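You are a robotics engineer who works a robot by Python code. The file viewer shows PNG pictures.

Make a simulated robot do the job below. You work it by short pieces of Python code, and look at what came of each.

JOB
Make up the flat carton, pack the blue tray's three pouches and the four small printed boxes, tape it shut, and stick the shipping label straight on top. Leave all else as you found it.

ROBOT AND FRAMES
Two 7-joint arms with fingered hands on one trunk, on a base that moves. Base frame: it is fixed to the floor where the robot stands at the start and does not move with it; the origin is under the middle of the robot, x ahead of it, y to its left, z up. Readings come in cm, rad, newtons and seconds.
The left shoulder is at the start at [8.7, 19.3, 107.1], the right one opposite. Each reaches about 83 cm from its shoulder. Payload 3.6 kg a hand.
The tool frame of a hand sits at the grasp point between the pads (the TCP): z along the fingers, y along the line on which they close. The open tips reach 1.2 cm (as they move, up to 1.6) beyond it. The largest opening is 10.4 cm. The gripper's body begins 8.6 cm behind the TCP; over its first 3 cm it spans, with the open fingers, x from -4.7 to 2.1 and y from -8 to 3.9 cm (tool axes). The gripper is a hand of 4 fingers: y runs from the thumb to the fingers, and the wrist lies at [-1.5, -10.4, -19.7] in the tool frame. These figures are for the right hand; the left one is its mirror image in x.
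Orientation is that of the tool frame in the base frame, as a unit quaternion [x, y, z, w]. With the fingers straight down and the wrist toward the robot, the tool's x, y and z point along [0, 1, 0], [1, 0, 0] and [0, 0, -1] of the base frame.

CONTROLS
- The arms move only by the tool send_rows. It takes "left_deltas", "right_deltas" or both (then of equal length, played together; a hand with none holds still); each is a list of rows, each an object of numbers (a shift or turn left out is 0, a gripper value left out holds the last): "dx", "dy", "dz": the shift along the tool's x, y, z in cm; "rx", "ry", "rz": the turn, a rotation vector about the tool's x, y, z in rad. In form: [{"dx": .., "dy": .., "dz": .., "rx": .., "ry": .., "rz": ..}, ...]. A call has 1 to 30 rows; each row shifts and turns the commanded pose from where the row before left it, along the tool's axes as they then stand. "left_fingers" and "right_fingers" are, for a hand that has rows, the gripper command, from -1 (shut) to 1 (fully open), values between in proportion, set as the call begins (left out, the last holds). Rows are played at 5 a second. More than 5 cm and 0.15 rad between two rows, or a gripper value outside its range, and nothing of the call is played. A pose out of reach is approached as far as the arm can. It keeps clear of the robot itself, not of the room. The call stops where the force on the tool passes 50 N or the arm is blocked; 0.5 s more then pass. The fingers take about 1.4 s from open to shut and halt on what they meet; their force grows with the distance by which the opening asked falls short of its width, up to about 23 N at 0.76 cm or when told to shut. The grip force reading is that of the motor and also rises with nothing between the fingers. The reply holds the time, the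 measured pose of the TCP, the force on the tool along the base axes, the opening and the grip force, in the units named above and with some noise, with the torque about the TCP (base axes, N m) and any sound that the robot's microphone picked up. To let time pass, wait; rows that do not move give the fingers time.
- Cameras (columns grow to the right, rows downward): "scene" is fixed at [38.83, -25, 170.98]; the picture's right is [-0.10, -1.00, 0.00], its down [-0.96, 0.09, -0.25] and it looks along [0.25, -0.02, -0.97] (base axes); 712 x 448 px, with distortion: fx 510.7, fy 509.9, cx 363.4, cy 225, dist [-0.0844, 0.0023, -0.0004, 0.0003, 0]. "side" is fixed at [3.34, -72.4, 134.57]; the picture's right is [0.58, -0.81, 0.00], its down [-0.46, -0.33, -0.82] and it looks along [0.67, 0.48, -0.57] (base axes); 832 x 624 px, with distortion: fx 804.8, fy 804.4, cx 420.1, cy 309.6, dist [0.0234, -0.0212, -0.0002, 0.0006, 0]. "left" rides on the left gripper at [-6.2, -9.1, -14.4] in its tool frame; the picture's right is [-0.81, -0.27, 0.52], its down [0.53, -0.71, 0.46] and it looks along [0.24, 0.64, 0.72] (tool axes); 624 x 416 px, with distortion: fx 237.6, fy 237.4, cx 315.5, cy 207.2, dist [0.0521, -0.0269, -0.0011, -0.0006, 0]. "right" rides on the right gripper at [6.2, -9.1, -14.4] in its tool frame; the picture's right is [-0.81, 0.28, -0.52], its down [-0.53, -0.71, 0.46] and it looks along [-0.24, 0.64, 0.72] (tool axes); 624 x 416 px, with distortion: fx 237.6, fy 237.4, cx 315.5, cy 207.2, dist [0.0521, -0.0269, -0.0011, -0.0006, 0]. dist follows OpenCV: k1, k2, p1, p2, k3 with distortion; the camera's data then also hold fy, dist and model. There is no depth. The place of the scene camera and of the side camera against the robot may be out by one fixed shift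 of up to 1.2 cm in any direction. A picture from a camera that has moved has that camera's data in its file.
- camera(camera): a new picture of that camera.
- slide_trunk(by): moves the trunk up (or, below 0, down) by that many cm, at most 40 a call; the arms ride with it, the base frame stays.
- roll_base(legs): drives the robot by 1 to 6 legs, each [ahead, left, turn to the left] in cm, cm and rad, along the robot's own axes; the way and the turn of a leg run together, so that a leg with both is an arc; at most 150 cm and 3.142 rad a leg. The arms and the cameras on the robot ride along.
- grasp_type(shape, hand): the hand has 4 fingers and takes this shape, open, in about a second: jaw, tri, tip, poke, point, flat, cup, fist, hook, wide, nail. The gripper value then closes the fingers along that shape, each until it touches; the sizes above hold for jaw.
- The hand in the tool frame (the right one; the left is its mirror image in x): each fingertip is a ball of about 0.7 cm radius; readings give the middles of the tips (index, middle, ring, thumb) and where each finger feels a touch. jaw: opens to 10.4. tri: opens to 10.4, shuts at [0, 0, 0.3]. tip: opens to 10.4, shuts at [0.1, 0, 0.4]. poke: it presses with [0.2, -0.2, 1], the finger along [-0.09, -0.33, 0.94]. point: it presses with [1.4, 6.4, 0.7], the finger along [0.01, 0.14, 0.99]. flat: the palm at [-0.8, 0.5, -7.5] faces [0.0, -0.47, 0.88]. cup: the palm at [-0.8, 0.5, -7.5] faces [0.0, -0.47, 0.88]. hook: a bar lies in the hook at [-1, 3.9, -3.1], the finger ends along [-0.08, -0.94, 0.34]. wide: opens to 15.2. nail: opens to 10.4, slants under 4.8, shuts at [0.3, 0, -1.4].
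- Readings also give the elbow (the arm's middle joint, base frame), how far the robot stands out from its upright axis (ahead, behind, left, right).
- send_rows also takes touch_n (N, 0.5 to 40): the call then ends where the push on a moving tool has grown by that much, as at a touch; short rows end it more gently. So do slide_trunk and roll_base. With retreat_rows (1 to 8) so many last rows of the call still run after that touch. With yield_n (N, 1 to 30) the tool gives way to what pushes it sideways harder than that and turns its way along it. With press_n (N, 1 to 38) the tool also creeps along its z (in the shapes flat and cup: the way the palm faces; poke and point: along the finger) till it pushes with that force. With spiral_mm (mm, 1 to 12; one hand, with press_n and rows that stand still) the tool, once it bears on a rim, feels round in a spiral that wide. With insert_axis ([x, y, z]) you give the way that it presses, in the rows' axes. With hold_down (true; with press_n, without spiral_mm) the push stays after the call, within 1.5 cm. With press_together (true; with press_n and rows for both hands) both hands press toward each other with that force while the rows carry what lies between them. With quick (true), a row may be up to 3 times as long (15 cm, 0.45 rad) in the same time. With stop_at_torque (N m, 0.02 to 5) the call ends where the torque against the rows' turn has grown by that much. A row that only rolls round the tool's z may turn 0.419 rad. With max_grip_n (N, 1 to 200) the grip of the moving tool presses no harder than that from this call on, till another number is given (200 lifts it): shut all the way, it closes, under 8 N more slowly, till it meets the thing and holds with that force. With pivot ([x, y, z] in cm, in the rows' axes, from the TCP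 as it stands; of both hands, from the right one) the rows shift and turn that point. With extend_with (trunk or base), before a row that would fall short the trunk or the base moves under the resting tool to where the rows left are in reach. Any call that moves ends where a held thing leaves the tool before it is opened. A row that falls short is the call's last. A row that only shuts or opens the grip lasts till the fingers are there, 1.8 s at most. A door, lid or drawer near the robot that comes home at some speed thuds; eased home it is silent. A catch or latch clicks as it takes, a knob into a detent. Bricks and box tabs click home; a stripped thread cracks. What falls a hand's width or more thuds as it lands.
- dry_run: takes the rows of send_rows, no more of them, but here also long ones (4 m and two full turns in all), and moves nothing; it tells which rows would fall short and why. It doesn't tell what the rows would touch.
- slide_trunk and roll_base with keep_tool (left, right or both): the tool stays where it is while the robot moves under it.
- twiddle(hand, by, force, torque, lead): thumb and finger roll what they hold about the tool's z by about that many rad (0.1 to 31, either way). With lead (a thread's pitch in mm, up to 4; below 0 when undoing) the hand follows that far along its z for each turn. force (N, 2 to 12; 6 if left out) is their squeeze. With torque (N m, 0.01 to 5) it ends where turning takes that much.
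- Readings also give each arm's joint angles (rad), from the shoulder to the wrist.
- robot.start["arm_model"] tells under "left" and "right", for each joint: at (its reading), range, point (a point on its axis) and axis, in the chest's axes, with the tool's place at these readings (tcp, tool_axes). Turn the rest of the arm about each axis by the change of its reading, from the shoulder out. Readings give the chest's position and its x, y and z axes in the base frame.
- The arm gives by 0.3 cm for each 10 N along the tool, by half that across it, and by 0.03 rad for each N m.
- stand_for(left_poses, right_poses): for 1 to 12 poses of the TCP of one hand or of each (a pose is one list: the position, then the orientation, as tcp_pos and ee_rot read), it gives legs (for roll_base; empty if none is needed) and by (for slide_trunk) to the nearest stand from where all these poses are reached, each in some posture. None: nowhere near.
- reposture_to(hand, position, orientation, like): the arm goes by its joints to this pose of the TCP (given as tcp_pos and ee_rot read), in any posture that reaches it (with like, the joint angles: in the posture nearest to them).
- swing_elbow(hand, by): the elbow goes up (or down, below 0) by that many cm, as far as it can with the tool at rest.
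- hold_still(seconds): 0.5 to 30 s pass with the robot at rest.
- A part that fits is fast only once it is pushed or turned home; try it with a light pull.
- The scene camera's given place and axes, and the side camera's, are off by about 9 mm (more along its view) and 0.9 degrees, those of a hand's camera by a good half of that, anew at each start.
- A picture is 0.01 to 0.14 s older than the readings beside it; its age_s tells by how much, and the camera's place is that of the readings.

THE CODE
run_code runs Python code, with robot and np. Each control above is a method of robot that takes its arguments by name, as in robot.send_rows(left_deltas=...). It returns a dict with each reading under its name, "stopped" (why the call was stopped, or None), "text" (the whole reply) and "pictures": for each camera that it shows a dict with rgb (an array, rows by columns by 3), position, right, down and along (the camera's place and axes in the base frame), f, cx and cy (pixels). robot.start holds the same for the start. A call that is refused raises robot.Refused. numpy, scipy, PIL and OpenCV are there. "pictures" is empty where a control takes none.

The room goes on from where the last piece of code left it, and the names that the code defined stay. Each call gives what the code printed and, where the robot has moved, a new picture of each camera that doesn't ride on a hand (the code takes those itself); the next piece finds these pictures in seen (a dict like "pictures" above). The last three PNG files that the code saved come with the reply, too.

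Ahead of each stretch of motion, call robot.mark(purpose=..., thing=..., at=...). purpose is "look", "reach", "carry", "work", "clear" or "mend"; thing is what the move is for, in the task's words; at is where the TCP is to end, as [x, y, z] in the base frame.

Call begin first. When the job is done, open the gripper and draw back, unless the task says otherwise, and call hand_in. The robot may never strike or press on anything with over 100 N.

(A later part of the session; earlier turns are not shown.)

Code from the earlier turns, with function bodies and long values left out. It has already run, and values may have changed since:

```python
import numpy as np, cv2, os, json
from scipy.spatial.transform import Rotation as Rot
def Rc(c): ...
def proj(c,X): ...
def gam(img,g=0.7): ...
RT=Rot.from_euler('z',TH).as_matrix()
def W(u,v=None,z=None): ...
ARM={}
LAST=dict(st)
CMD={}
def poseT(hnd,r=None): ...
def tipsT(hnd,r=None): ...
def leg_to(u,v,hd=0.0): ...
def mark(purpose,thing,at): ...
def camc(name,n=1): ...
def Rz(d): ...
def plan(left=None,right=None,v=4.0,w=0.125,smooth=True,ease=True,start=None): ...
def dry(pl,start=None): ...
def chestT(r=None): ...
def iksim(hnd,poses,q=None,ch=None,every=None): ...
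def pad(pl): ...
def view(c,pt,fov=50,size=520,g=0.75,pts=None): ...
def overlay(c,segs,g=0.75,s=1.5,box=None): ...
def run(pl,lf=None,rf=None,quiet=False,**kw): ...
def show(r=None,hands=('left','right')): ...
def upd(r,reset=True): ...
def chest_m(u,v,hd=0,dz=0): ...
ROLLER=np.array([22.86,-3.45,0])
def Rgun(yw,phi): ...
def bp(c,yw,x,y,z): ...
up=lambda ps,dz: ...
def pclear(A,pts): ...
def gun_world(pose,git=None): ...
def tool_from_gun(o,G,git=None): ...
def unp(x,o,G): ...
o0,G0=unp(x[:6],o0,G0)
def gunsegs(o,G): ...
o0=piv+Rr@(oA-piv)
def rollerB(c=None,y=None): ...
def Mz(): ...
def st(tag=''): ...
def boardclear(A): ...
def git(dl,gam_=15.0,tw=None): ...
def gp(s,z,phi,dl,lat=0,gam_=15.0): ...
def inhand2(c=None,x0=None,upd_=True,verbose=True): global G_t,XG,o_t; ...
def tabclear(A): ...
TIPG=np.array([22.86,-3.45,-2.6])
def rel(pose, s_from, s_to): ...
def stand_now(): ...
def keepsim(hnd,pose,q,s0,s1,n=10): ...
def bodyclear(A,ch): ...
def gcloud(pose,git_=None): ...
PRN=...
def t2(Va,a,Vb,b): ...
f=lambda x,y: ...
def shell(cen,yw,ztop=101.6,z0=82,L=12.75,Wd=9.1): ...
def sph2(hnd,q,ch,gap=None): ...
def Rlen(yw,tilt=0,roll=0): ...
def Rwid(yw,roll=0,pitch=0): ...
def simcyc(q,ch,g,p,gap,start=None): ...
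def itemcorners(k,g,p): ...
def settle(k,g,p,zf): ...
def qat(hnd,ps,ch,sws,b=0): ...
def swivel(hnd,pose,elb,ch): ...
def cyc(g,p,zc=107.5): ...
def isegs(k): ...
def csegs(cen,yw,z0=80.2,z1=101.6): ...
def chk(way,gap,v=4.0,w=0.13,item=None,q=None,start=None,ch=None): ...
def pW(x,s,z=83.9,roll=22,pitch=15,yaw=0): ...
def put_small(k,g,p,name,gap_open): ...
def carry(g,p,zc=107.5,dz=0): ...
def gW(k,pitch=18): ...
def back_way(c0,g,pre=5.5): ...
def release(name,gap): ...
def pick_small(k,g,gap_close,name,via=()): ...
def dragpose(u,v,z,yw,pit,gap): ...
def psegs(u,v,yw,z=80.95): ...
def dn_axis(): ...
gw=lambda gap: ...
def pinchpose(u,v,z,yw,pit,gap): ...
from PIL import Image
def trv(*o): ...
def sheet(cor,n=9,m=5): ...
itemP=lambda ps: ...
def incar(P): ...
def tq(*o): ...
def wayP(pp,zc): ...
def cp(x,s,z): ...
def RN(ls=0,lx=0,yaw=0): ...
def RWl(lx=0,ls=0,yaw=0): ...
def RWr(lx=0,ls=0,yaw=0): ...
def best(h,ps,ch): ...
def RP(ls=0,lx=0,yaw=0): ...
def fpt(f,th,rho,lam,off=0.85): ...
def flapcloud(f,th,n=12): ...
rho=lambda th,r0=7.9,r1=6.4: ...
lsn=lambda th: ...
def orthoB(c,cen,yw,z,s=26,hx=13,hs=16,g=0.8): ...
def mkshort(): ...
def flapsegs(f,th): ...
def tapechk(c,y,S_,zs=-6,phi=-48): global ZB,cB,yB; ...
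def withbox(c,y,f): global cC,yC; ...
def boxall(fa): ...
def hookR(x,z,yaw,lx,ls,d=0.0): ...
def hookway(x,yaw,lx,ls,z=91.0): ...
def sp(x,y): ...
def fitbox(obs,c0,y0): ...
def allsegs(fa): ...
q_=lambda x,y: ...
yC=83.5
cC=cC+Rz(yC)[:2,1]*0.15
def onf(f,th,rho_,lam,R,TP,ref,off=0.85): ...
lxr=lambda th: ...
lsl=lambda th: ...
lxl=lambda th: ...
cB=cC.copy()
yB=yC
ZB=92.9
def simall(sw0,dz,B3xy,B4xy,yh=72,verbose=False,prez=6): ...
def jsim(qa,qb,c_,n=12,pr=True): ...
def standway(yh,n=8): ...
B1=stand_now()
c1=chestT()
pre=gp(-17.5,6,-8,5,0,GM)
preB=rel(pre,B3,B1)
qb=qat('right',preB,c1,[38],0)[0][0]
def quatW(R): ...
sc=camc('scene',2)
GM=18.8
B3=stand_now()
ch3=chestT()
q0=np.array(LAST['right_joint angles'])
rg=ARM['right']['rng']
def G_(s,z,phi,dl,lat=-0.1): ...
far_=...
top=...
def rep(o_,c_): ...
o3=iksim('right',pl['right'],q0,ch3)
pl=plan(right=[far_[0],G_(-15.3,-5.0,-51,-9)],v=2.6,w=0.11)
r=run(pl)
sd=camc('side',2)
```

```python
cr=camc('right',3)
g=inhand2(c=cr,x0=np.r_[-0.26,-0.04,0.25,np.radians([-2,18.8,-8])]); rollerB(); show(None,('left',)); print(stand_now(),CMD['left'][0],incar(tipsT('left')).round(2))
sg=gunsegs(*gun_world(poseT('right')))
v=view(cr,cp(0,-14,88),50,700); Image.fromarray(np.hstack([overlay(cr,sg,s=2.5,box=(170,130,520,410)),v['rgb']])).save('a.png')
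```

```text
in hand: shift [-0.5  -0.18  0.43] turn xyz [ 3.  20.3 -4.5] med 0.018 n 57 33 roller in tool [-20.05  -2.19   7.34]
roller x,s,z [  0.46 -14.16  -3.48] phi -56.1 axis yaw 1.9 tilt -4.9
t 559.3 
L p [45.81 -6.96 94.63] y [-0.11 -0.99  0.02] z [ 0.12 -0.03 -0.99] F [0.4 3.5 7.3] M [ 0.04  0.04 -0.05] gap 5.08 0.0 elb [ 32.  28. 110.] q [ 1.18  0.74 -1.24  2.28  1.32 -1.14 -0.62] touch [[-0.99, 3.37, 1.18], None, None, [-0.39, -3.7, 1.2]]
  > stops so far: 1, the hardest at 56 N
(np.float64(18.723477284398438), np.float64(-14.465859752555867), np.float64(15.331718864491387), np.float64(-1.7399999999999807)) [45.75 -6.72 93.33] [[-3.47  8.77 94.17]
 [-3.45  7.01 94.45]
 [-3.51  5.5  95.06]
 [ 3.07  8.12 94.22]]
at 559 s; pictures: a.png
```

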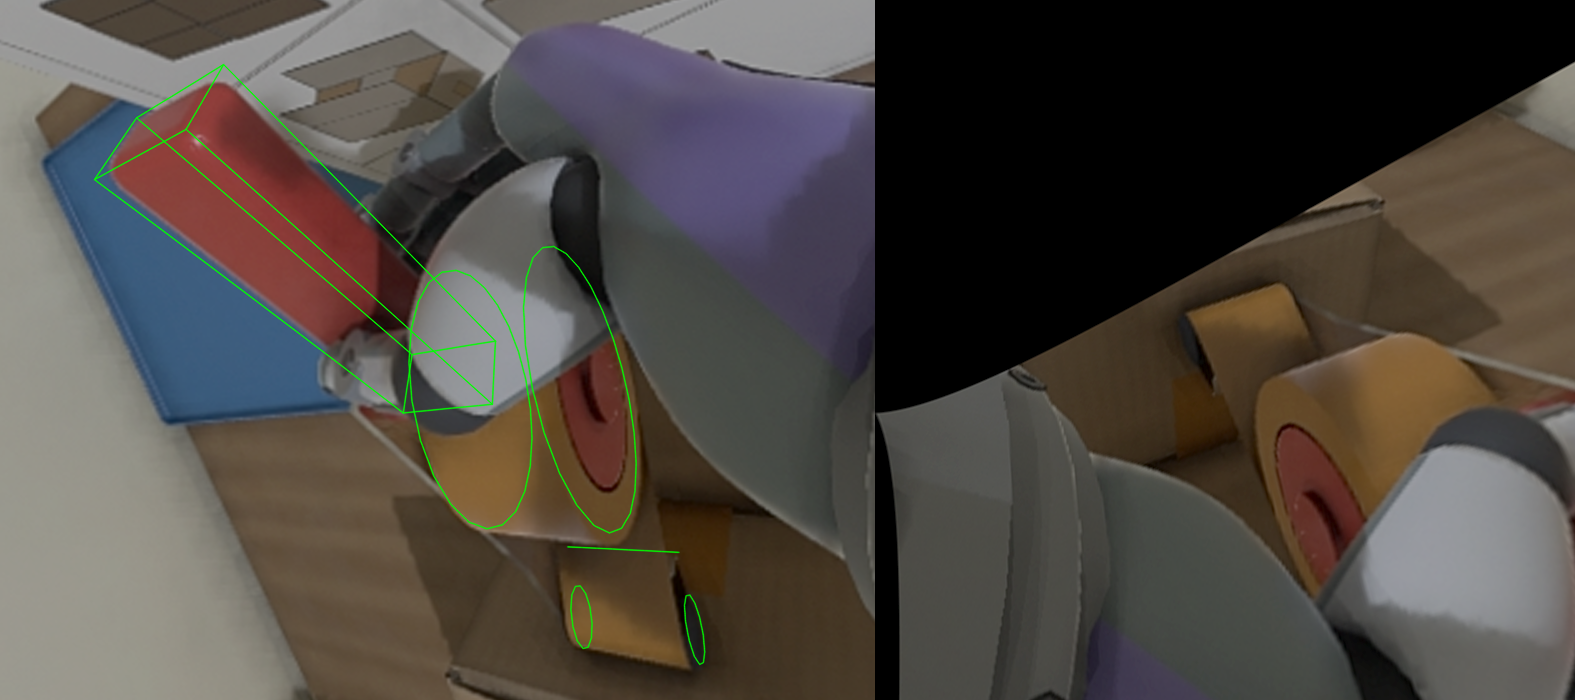

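```python
sc=camc('scene',4); sg=gunsegs(*gun_world(poseT('right')))+[(cp(0,-12.8,93),cp(0,0,93)),(cp(2.4,-12.85,93),cp(2.4,-12.85,80)),(cp(-2.4,-12.85,93),cp(-2.4,-12.85,80))]
a=overlay(sc,sg,s=6,box=(280,90,380,230),g=0.65); b=overlay(sc,[],s=6,box=(280,90,380,230),g=0.65)
def wallB(c,s_,z0=80,z1=95,hx=10,sc_=30,g=0.6,flip=1):
    xs=flip*(hx-(np.arange(int(2*hx*sc_))+.5)/sc_); zs=z1-(np.arange(int((z1-z0)*sc_))+.5)/sc_; X,Z=np.meshgrid(xs,zs)
    P=np.stack([X,np.full_like(X,s_),Z],-1).reshape(-1,3)@Rz(yB).T+[cB[0],cB[1],0]; Xw=W(P); uv=proj(c,Xw); Y=(Xw-c['position'])@Rc(c).T
    uv[(Y[:,2]<1)|(np.hypot(Y[:,0],Y[:,1])>1.75*Y[:,2])]=-10; uv=uv.reshape(X.shape+(2,)).astype(np.float32); im=gam(cv2.remap(c['rgb'],uv[...,0],uv[...,1],cv2.INTER_CUBIC),g).copy()
    for x in(-9.2,-2.4,0,2.4,9.2):
        for z in np.arange(z0,z1,1): cv2.circle(im,(int((hx-flip*x)*sc_),int((z1-z)*sc_)),1+(int(z)%5==0),(0,255,0),-1)
    return im
w_=wallB(cr,-12.85); w2=wallB(cr,-14.2); 
Image.fromarray(np.hstack([a,b,np.vstack([w_,w2])[:840]])).save('a.png')
```

```text
at 559 s; pictures: a.png
```

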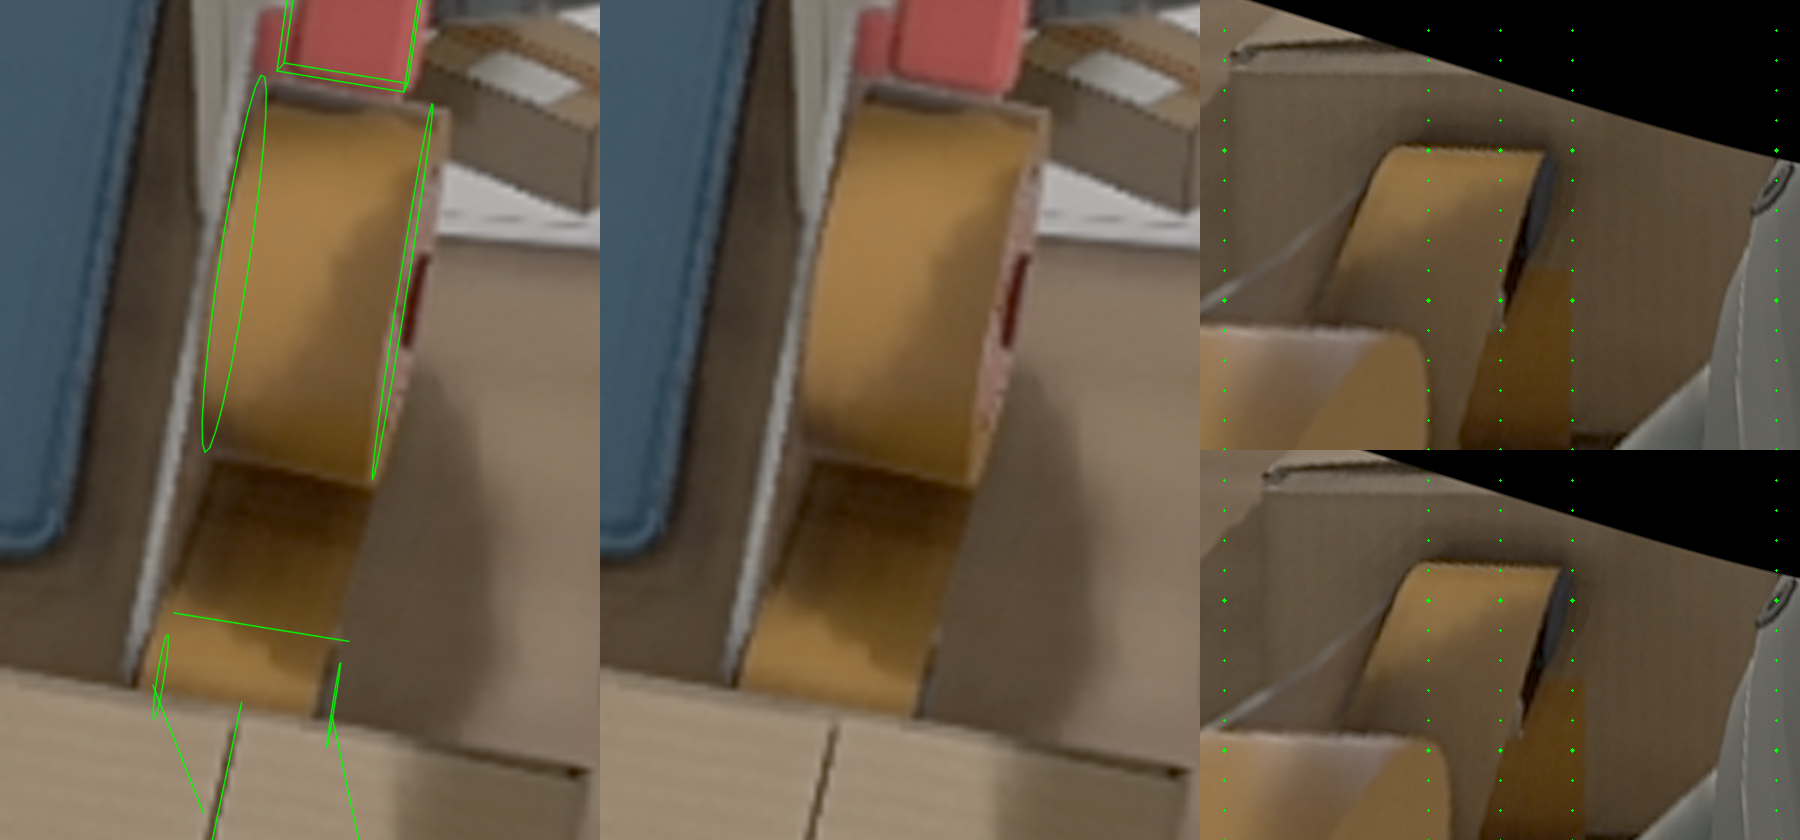

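```python
def gitN(dl,gm=20.0,tw=1.2): return unp(np.r_[-0.42,-0.1,0.35,np.radians([tw,gm,dl])],o0,G0)
LAT=-0.25
def G_(s,z,phi,dl,lat=None,gm=20.0,tw=1.2):
    G=Rgun(yB,phi); o=bp(cB,yB,LAT if lat is None else lat,s,ZB+z)-G@ROLLER; return tool_from_gun(o,G,gitN(dl,gm,tw))
def fitgun(dl=-10):
    g=inhand2(c=camc('right',3),x0=np.r_[-0.4,-0.1,0.35,np.radians([1.2,20,dl])]); return rollerB()
a1=G_(-14.3,-6.0,-53,-7); a2=G_(-14.1,-6.3,-47,-16)
print(incar(CMD['right'][0]).round(1),incar(a1[0]).round(1),incar(a2[0]).round(1),boardclear(gcloud(a1,gitN(-5))),boardclear(gcloud(a2,gitN(-12))))
pr=plan(right=[a1,a2],v=0.8,w=0.04)['right']; cl0=CMD['left']; pl=pad({'left':[up(cl0,-0.25),up(cl0,-0.5)],'right':pr}); r=dry(pl); assert 'every row is in reach' in r['text']
mark('work','tape gun on the far wall',a2[0]); r=run(pad({'left':pl['left'],'right':pl['right']+[a2]*2})); st(); fitgun(-14)
```

```text
[[  0.2 -33.6  98.3]] [[ -0.2 -33.2  96.8]] [[ -0.2 -31.9  98.3]] 3.0376093091555814 5.420889328804473
every row is in reach
  off left [ 0.06 -0.44  1.52] 0.018
t 561.4 
L p [45.82 -7.17 94.35] y [-0.11 -0.99  0.02] z [ 0.12 -0.03 -0.99] F [-1.7  3.4 12.9] M [-0.01  0.09 -0.09] gap 4.98 0.0 elb [ 32.  29. 110.] q [ 1.17  0.74 -1.24  2.28  1.32 -1.13 -0.63] touch [[-0.93, 3.41, 1.25], None, None, [-0.37, -3.64, 1.18]]
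R p [ 85.93 -11.39  98.31] y [ 0.47 -0.12 -0.88] z [-0.16  0.96 -0.22] F [ 3.5 -0.5 -4.3] M [-0.12 -0.75  0.05] gap 1.2 23.2 elb [ 56. -40. 115.] q [ 1.45  0.6  -1.13  0.89  1.87 -1.02  1.39] touch [[0.45, 0.45, 0.33], [-1.25, 1.01, 0.44], [-2.75, 1.32, 0.06], [-0.18, -1.57, 0.31]]
  > heard: rip, snap, rip
  > stops so far: 1, the hardest at 56 N
 t 561.4 FR(x,s,z) [-0.07 -3.48 -4.33] M about gz 76 FL [ 3.2  2.  12.9] touch [[0.45, 0.45, 0.33], [-1.25, 1.01, 0.44], [-2.75, 1.32, 0.06], [-0.18, -1.57, 0.31]] ['heard: rip, snap, rip']
in hand: shift [-0.58 -0.16  0.18] turn xyz [ -6.1  24.1 -14.9] med 0.028 n 57 19 roller in tool [-19.5    2.06   8.59]
roller x,s,z [  1.16 -14.52  -6.66] phi -45.6 axis yaw -7.8 tilt 3.7
at 561 s; pictures: scene, side
```

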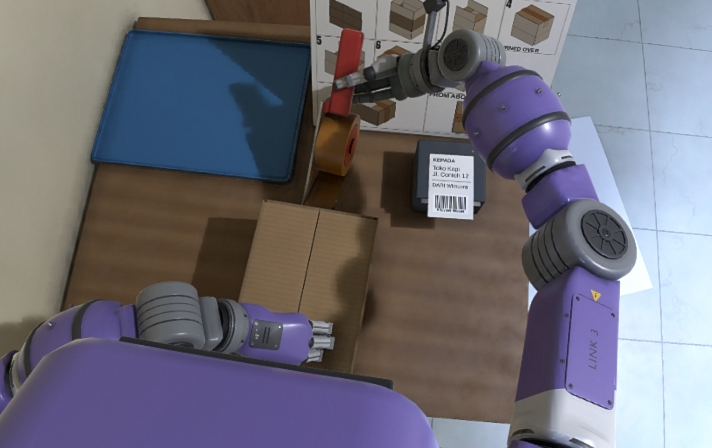

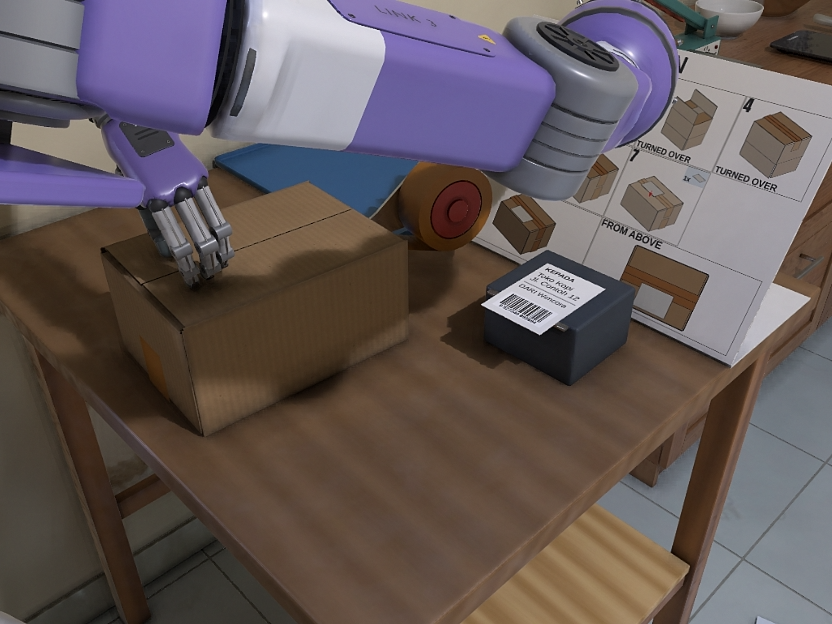

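```python
cr=camc('right',4); sc=camc('scene',4); sg=gunsegs(*gun_world(poseT('right')))
w_=wallB(cr,-12.85,sc_=40,hx=10); a=overlay(cr,sg,s=2.6,box=(170,180,520,411)); 
Image.fromarray(np.hstack([w_[:600],a[:600]])).save('a.png')
a=overlay(sc,sg,s=6,box=(280,90,380,230),g=0.65); b=overlay(sc,[],s=6,box=(280,90,380,230),g=0.65); v=view(cr,cp(0,-13,86),30,840,g=0.55)['rgb']; Image.fromarray(np.hstack([a,v])).save('b.png')
```

```text
at 562 s; pictures: a.png, b.png
```

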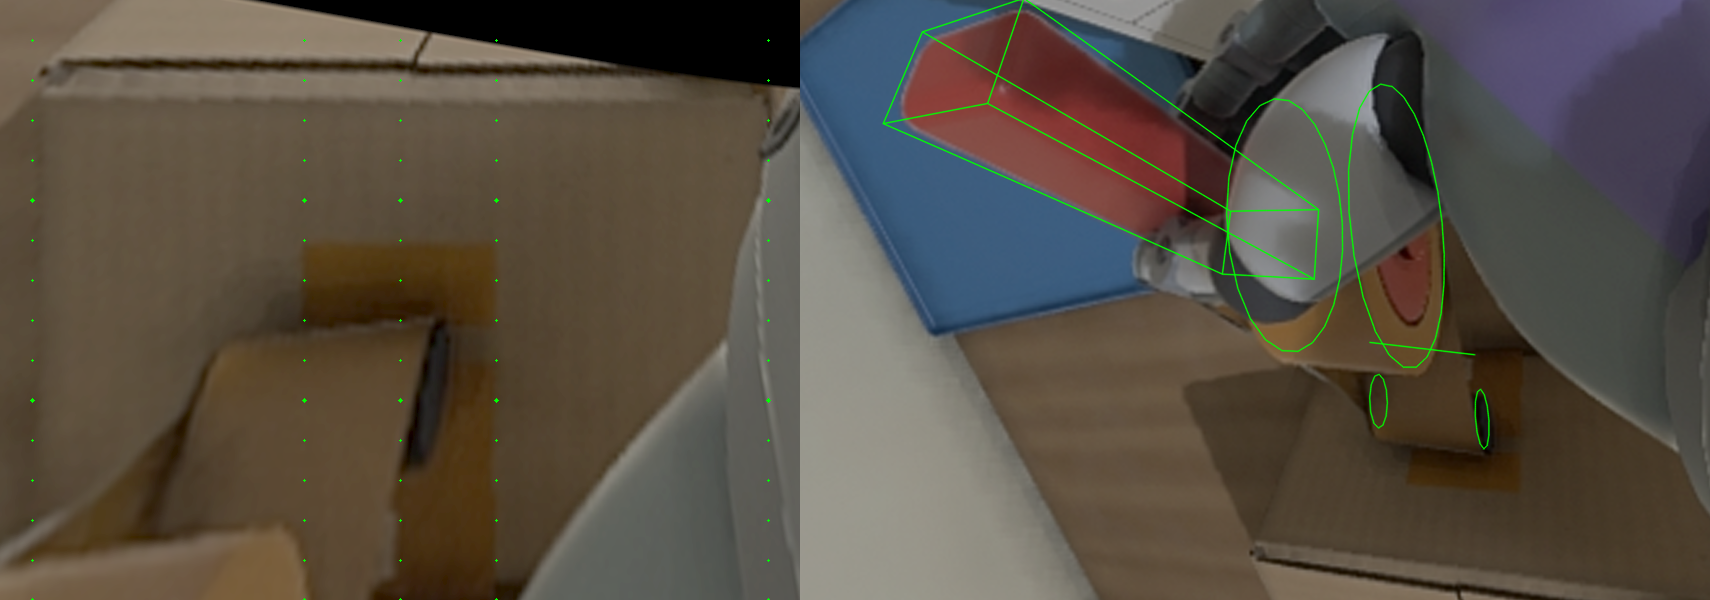

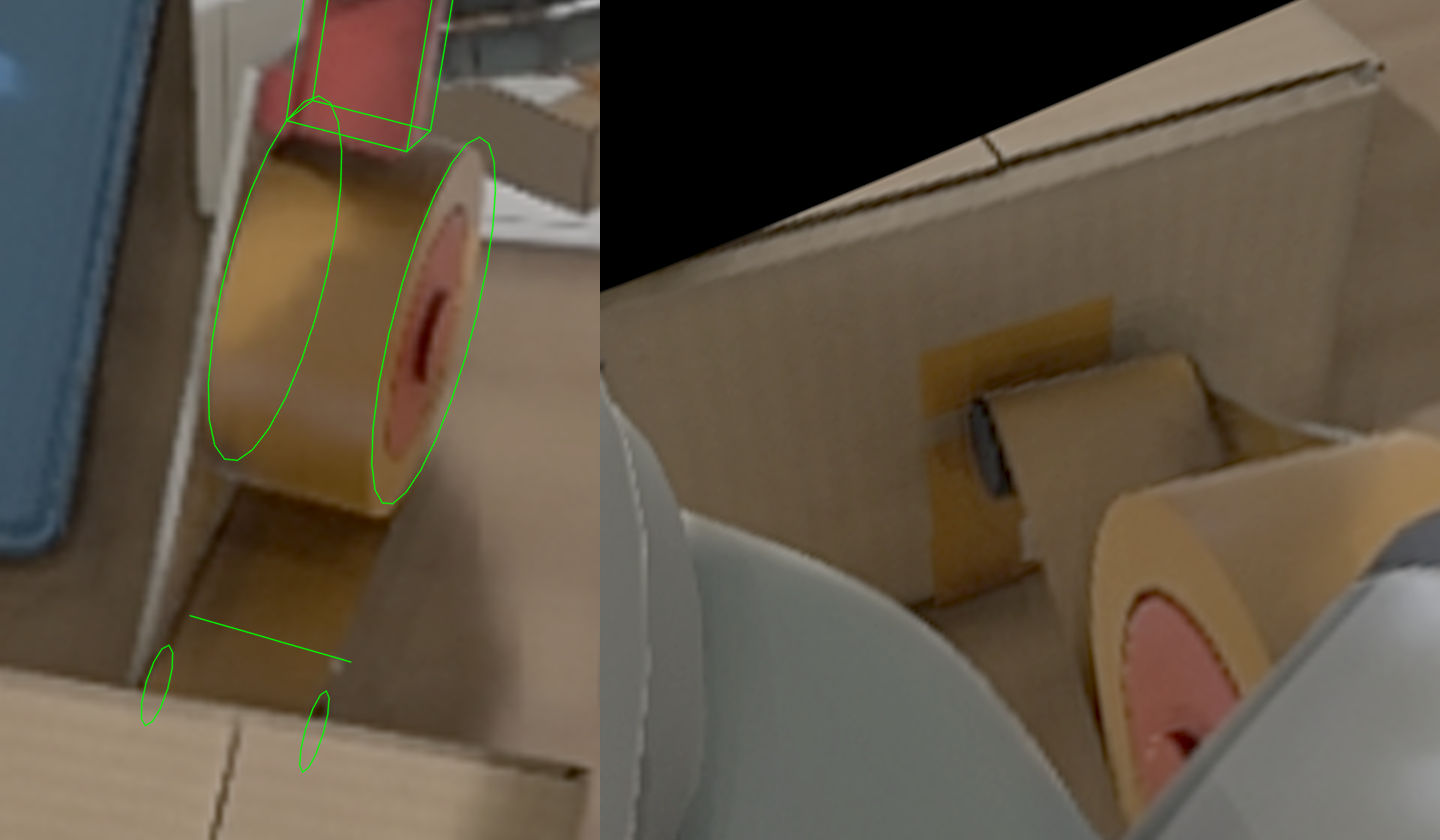

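```python
kw=dict(gm=23.5,tw=-5.0); LAT=-0.2
p1=G_(-13.6,-5.2,-47,-16,**kw); p2=G_(-13.5,-2.9,-47,-16,**kw); print(incar(CMD['right'][0]).round(1),incar(p1[0]).round(1),incar(p2[0]).round(1))
cl0=CMD['left']; pr=plan(right=[p1,p2],v=0.6,w=0.035)['right']; pl=pad({'left':[up(cl0,-0.15)],'right':pr+[p2]*2}); r=dry(pl); assert 'every row is in reach' in r['text']
r=run(pl); st(); g=inhand2(c=camc('right',3),x0=np.r_[-0.5,-0.1,0.2,np.radians([-5,23,-15])]); rollerB()
cr=camc('right',4); w_=wallB(cr,-12.85,sc_=40,hx=10); a=overlay(cr,gunsegs(*gun_world(poseT('right'))),s=2.6,box=(170,180,520,411)); Image.fromarray(np.hstack([w_[:600],a[:600]])).save('a.png')
```

```text
[[ -0.2 -31.9  98.3]] [[ -0.1 -31.5  99.4]] [[ -0.1 -31.4 101.7]]
every row is in reach
  off left [ 0.1  -0.44  1.68] 0.013
t 564.3 
L p [45.86 -7.16 94.36] y [-0.11 -0.99  0.01] z [ 0.12 -0.03 -0.99] F [-1.6  2.2 16.8] M [0.29 0.02 0.1 ] gap 5.0 0.1 elb [ 32.  28. 110.] q [ 1.18  0.73 -1.24  2.28  1.31 -1.14 -0.61] touch [[-0.99, 3.37, 1.24], None, None, [-0.4, -3.68, 1.21]]
R p [ 85.51 -11.26 101.6 ] y [ 0.47 -0.02 -0.88] z [-0.27  0.95 -0.17] F [ 4.2 -0.3 -4.6] M [-0.04 -0.88  0.  ] gap 1.26 23.2 elb [ 57. -39. 116.] q [ 1.51  0.56 -1.11  0.76  1.97 -1.16  1.24] touch [[0.58, 0.44, 0.4], [-1.21, 1.03, 0.73], [-2.79, 1.39, 0.04], [-0.02, -1.6, 0.29]]
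  > heard: snap, rip, rip
  > stops so far: 1, the hardest at 56 N
 t 564.3 FR(x,s,z) [ 0.15 -4.18 -4.58] M about gz 87 FL [ 2.   1.8 16.8] touch [[0.58, 0.44, 0.4], [-1.21, 1.03, 0.73], [-2.79, 1.39, 0.04], [-0.02, -1.6, 0.29]] ['heard: snap, rip, rip']
in hand: shift [-0.61 -0.04  0.4 ] turn xyz [ -5.5  24.6 -17.3] med 0.025 n 56 15 roller in tool [-19.37   2.98   8.92]
roller x,s,z [  0.26 -14.26  -3.91] phi -44.3 axis yaw -1.1 tilt -0.6
at 564 s; pictures: scene, side, a.png
```

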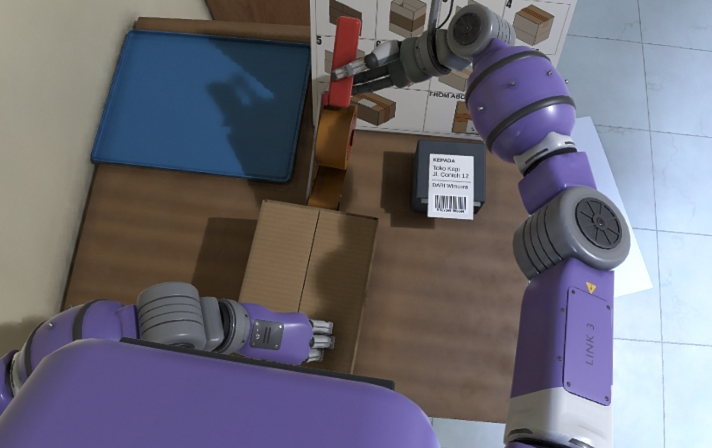

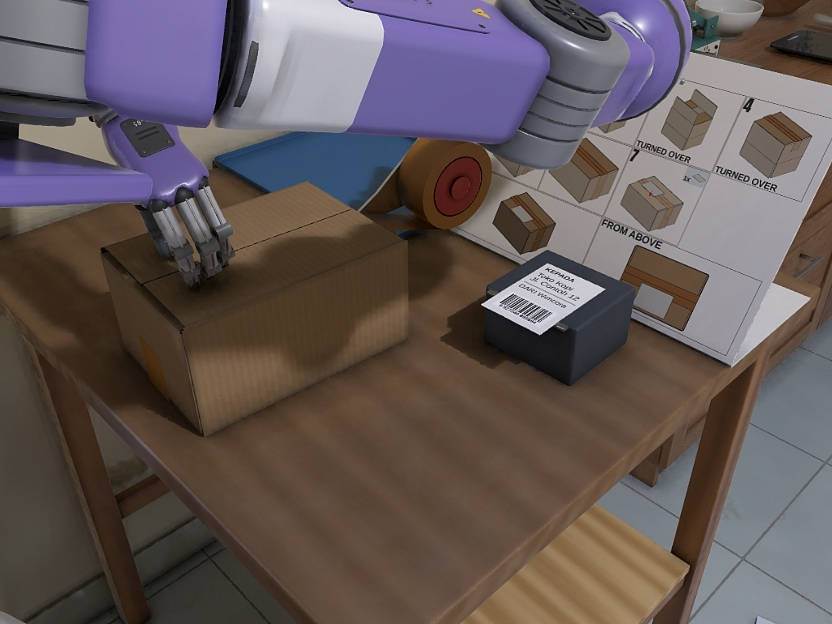

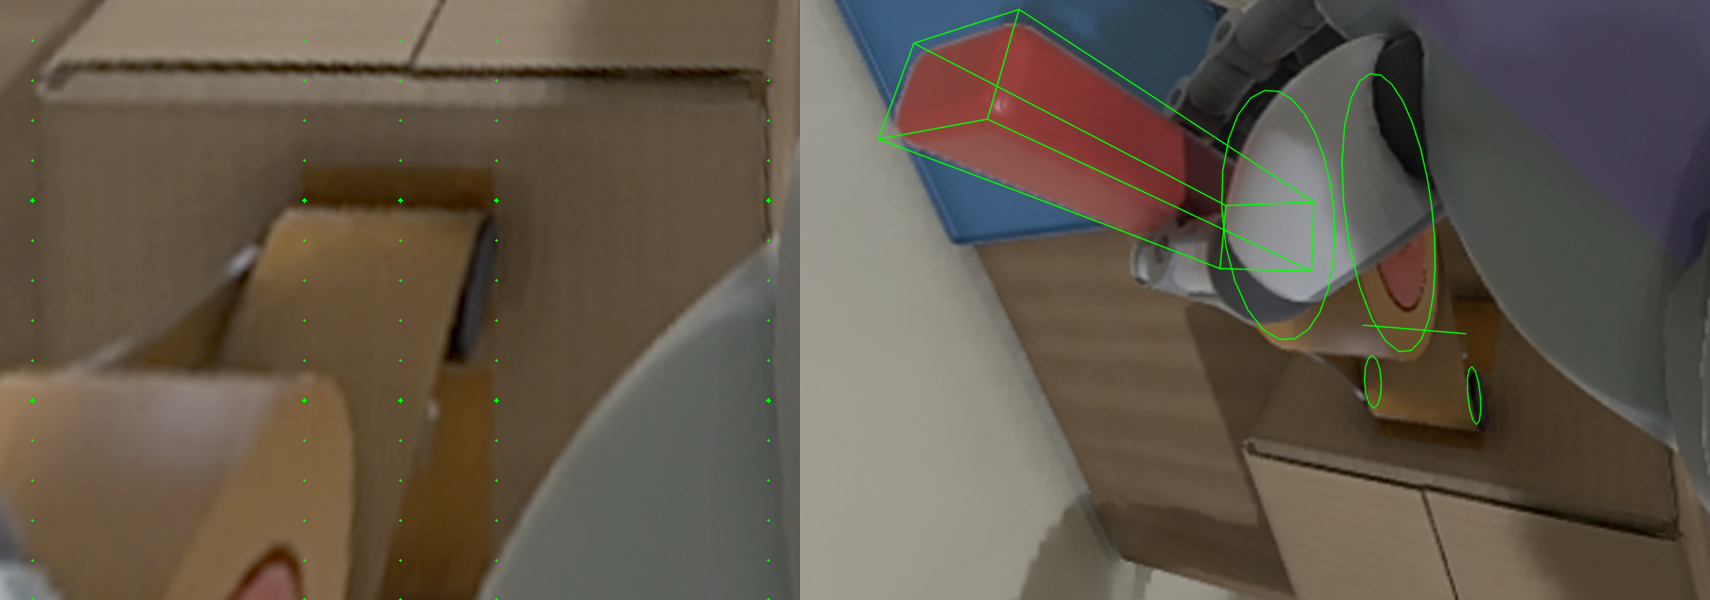

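```python
p3=G_(-13.45,-0.45,-47,-16,**kw); pr=plan(right=[p3],v=0.6,w=0.035)['right']; r=run({'right':pr+[p3]*2}); st()
g=inhand2(c=camc('right',3),x0=np.r_[-0.5,-0.1,0.2,np.radians([-5,23,-15])]); rollerB()
cr=camc('right',4); w_=wallB(cr,-12.85,sc_=40,hx=10); a=overlay(cr,gunsegs(*gun_world(poseT('right'))),s=2.6,box=(170,180,520,411)); Image.fromarray(np.hstack([w_[:600],a[:600]])).save('a.png')
```

```text
t 566.4 
R p [ 85.47 -11.25 104.  ] y [ 0.47 -0.02 -0.88] z [-0.27  0.95 -0.17] F [ 4.1 -0.1 -4.5] M [-0.05 -0.85  0.03] gap 1.29 22.5 elb [ 57. -40. 118.] q [ 1.54  0.59 -1.11  0.82  1.96 -1.18  1.3 ] touch [[0.45, 0.56, 0.38], [-1.37, 1.25, 0.82], [-2.81, 1.52, 0.09], [-0.06, -1.62, 0.35]]
  > heard: rip
  > stops so far: 1, the hardest at 56 N
 t 566.4 FR(x,s,z) [ 0.36 -4.08 -4.48] M about gz 85 FL [ 1.3  1.8 16.5] touch [[0.45, 0.56, 0.38], [-1.37, 1.25, 0.82], [-2.81, 1.52, 0.09], [-0.06, -1.62, 0.35]] ['heard: rip']
in hand: shift [-0.55 -0.26  0.31] turn xyz [ -4.7  23.3 -17.5] med 0.024 n 56 14 roller in tool [-19.49   2.76   8.38]
roller x,s,z [ -0.27 -14.22  -1.28] phi -44.3 axis yaw 0.5 tilt -0.5
at 566 s; pictures: scene, side, a.png
```

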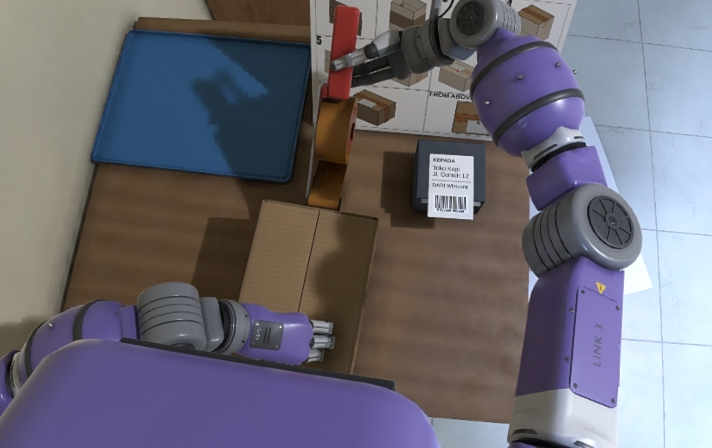

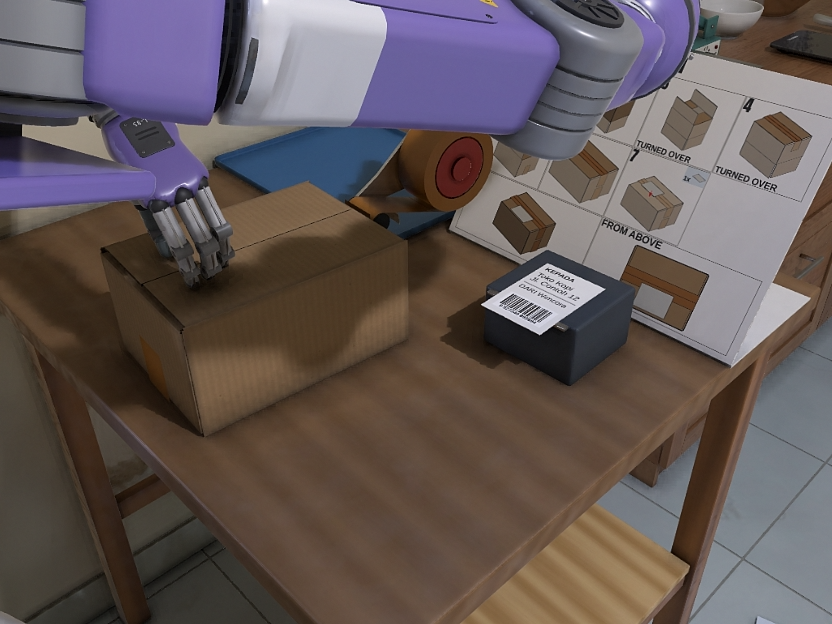

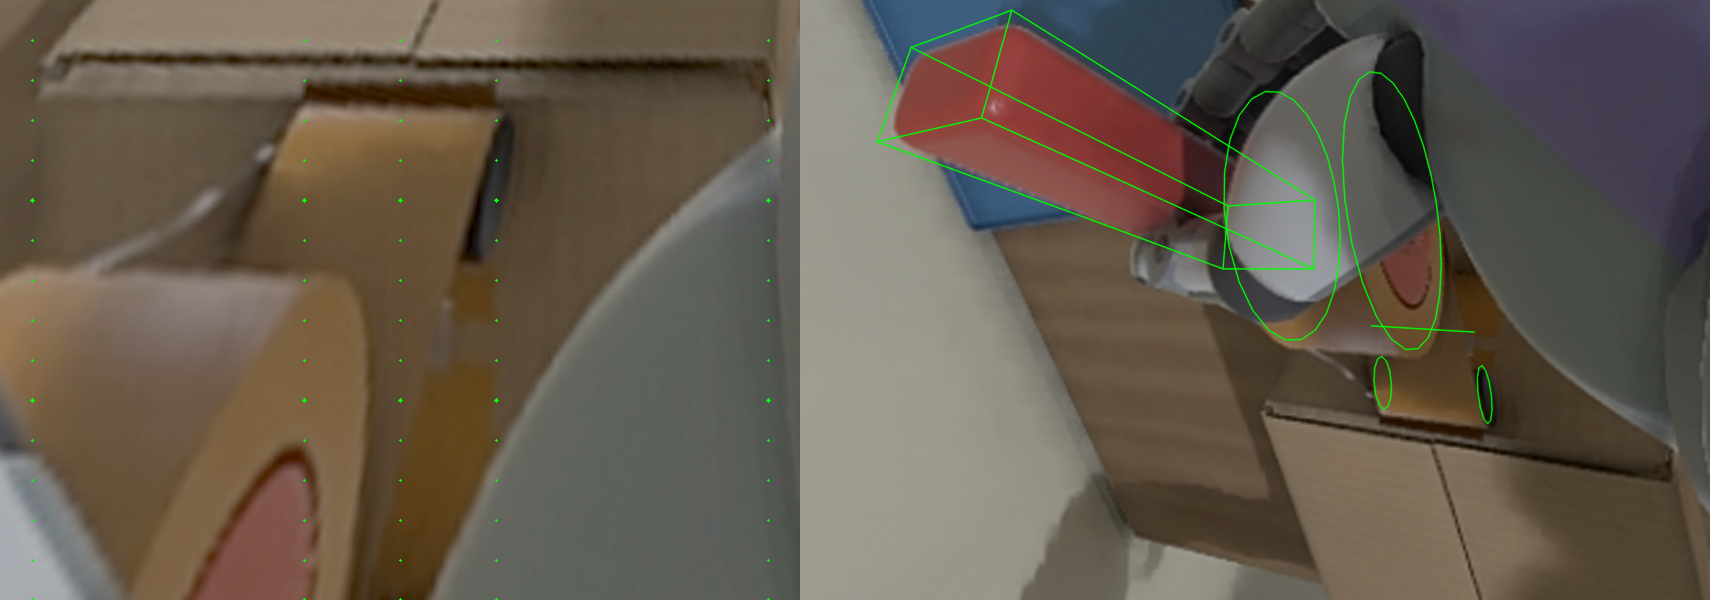

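```python
import inspect
from PIL import Image
cs=camc('scene',2); cd=camc('side',2); cr=camc('right',3)
Image.fromarray(cs['rgb'].astype(np.uint8)).resize((1424,896)).save('a.png')
Image.fromarray(cd['rgb'].astype(np.uint8)).resize((1248,936)).save('b.png')
Image.fromarray(cr['rgb'].astype(np.uint8)).resize((1248,832)).save('c.png')
print(stand_now()); st()
print(ROLLER,TIPG)
```

```text
(np.float64(18.723477284398438), np.float64(-14.465859752555867), np.float64(15.331718864491387), np.float64(-1.6899999999999835))
 t 566.4 FR(x,s,z) [ 0.36 -4.08 -4.48] M about gz 85 FL [ 1.3  1.8 16.5] touch [[0.45, 0.56, 0.38], [-1.37, 1.25, 0.82], [-2.81, 1.52, 0.09], [-0.06, -1.62, 0.35]] ['heard: rip']
[22.86 -3.45  0.  ] [22.86 -3.45 -2.6 ]
at 566 s; pictures: a.png, b.png, c.png
```

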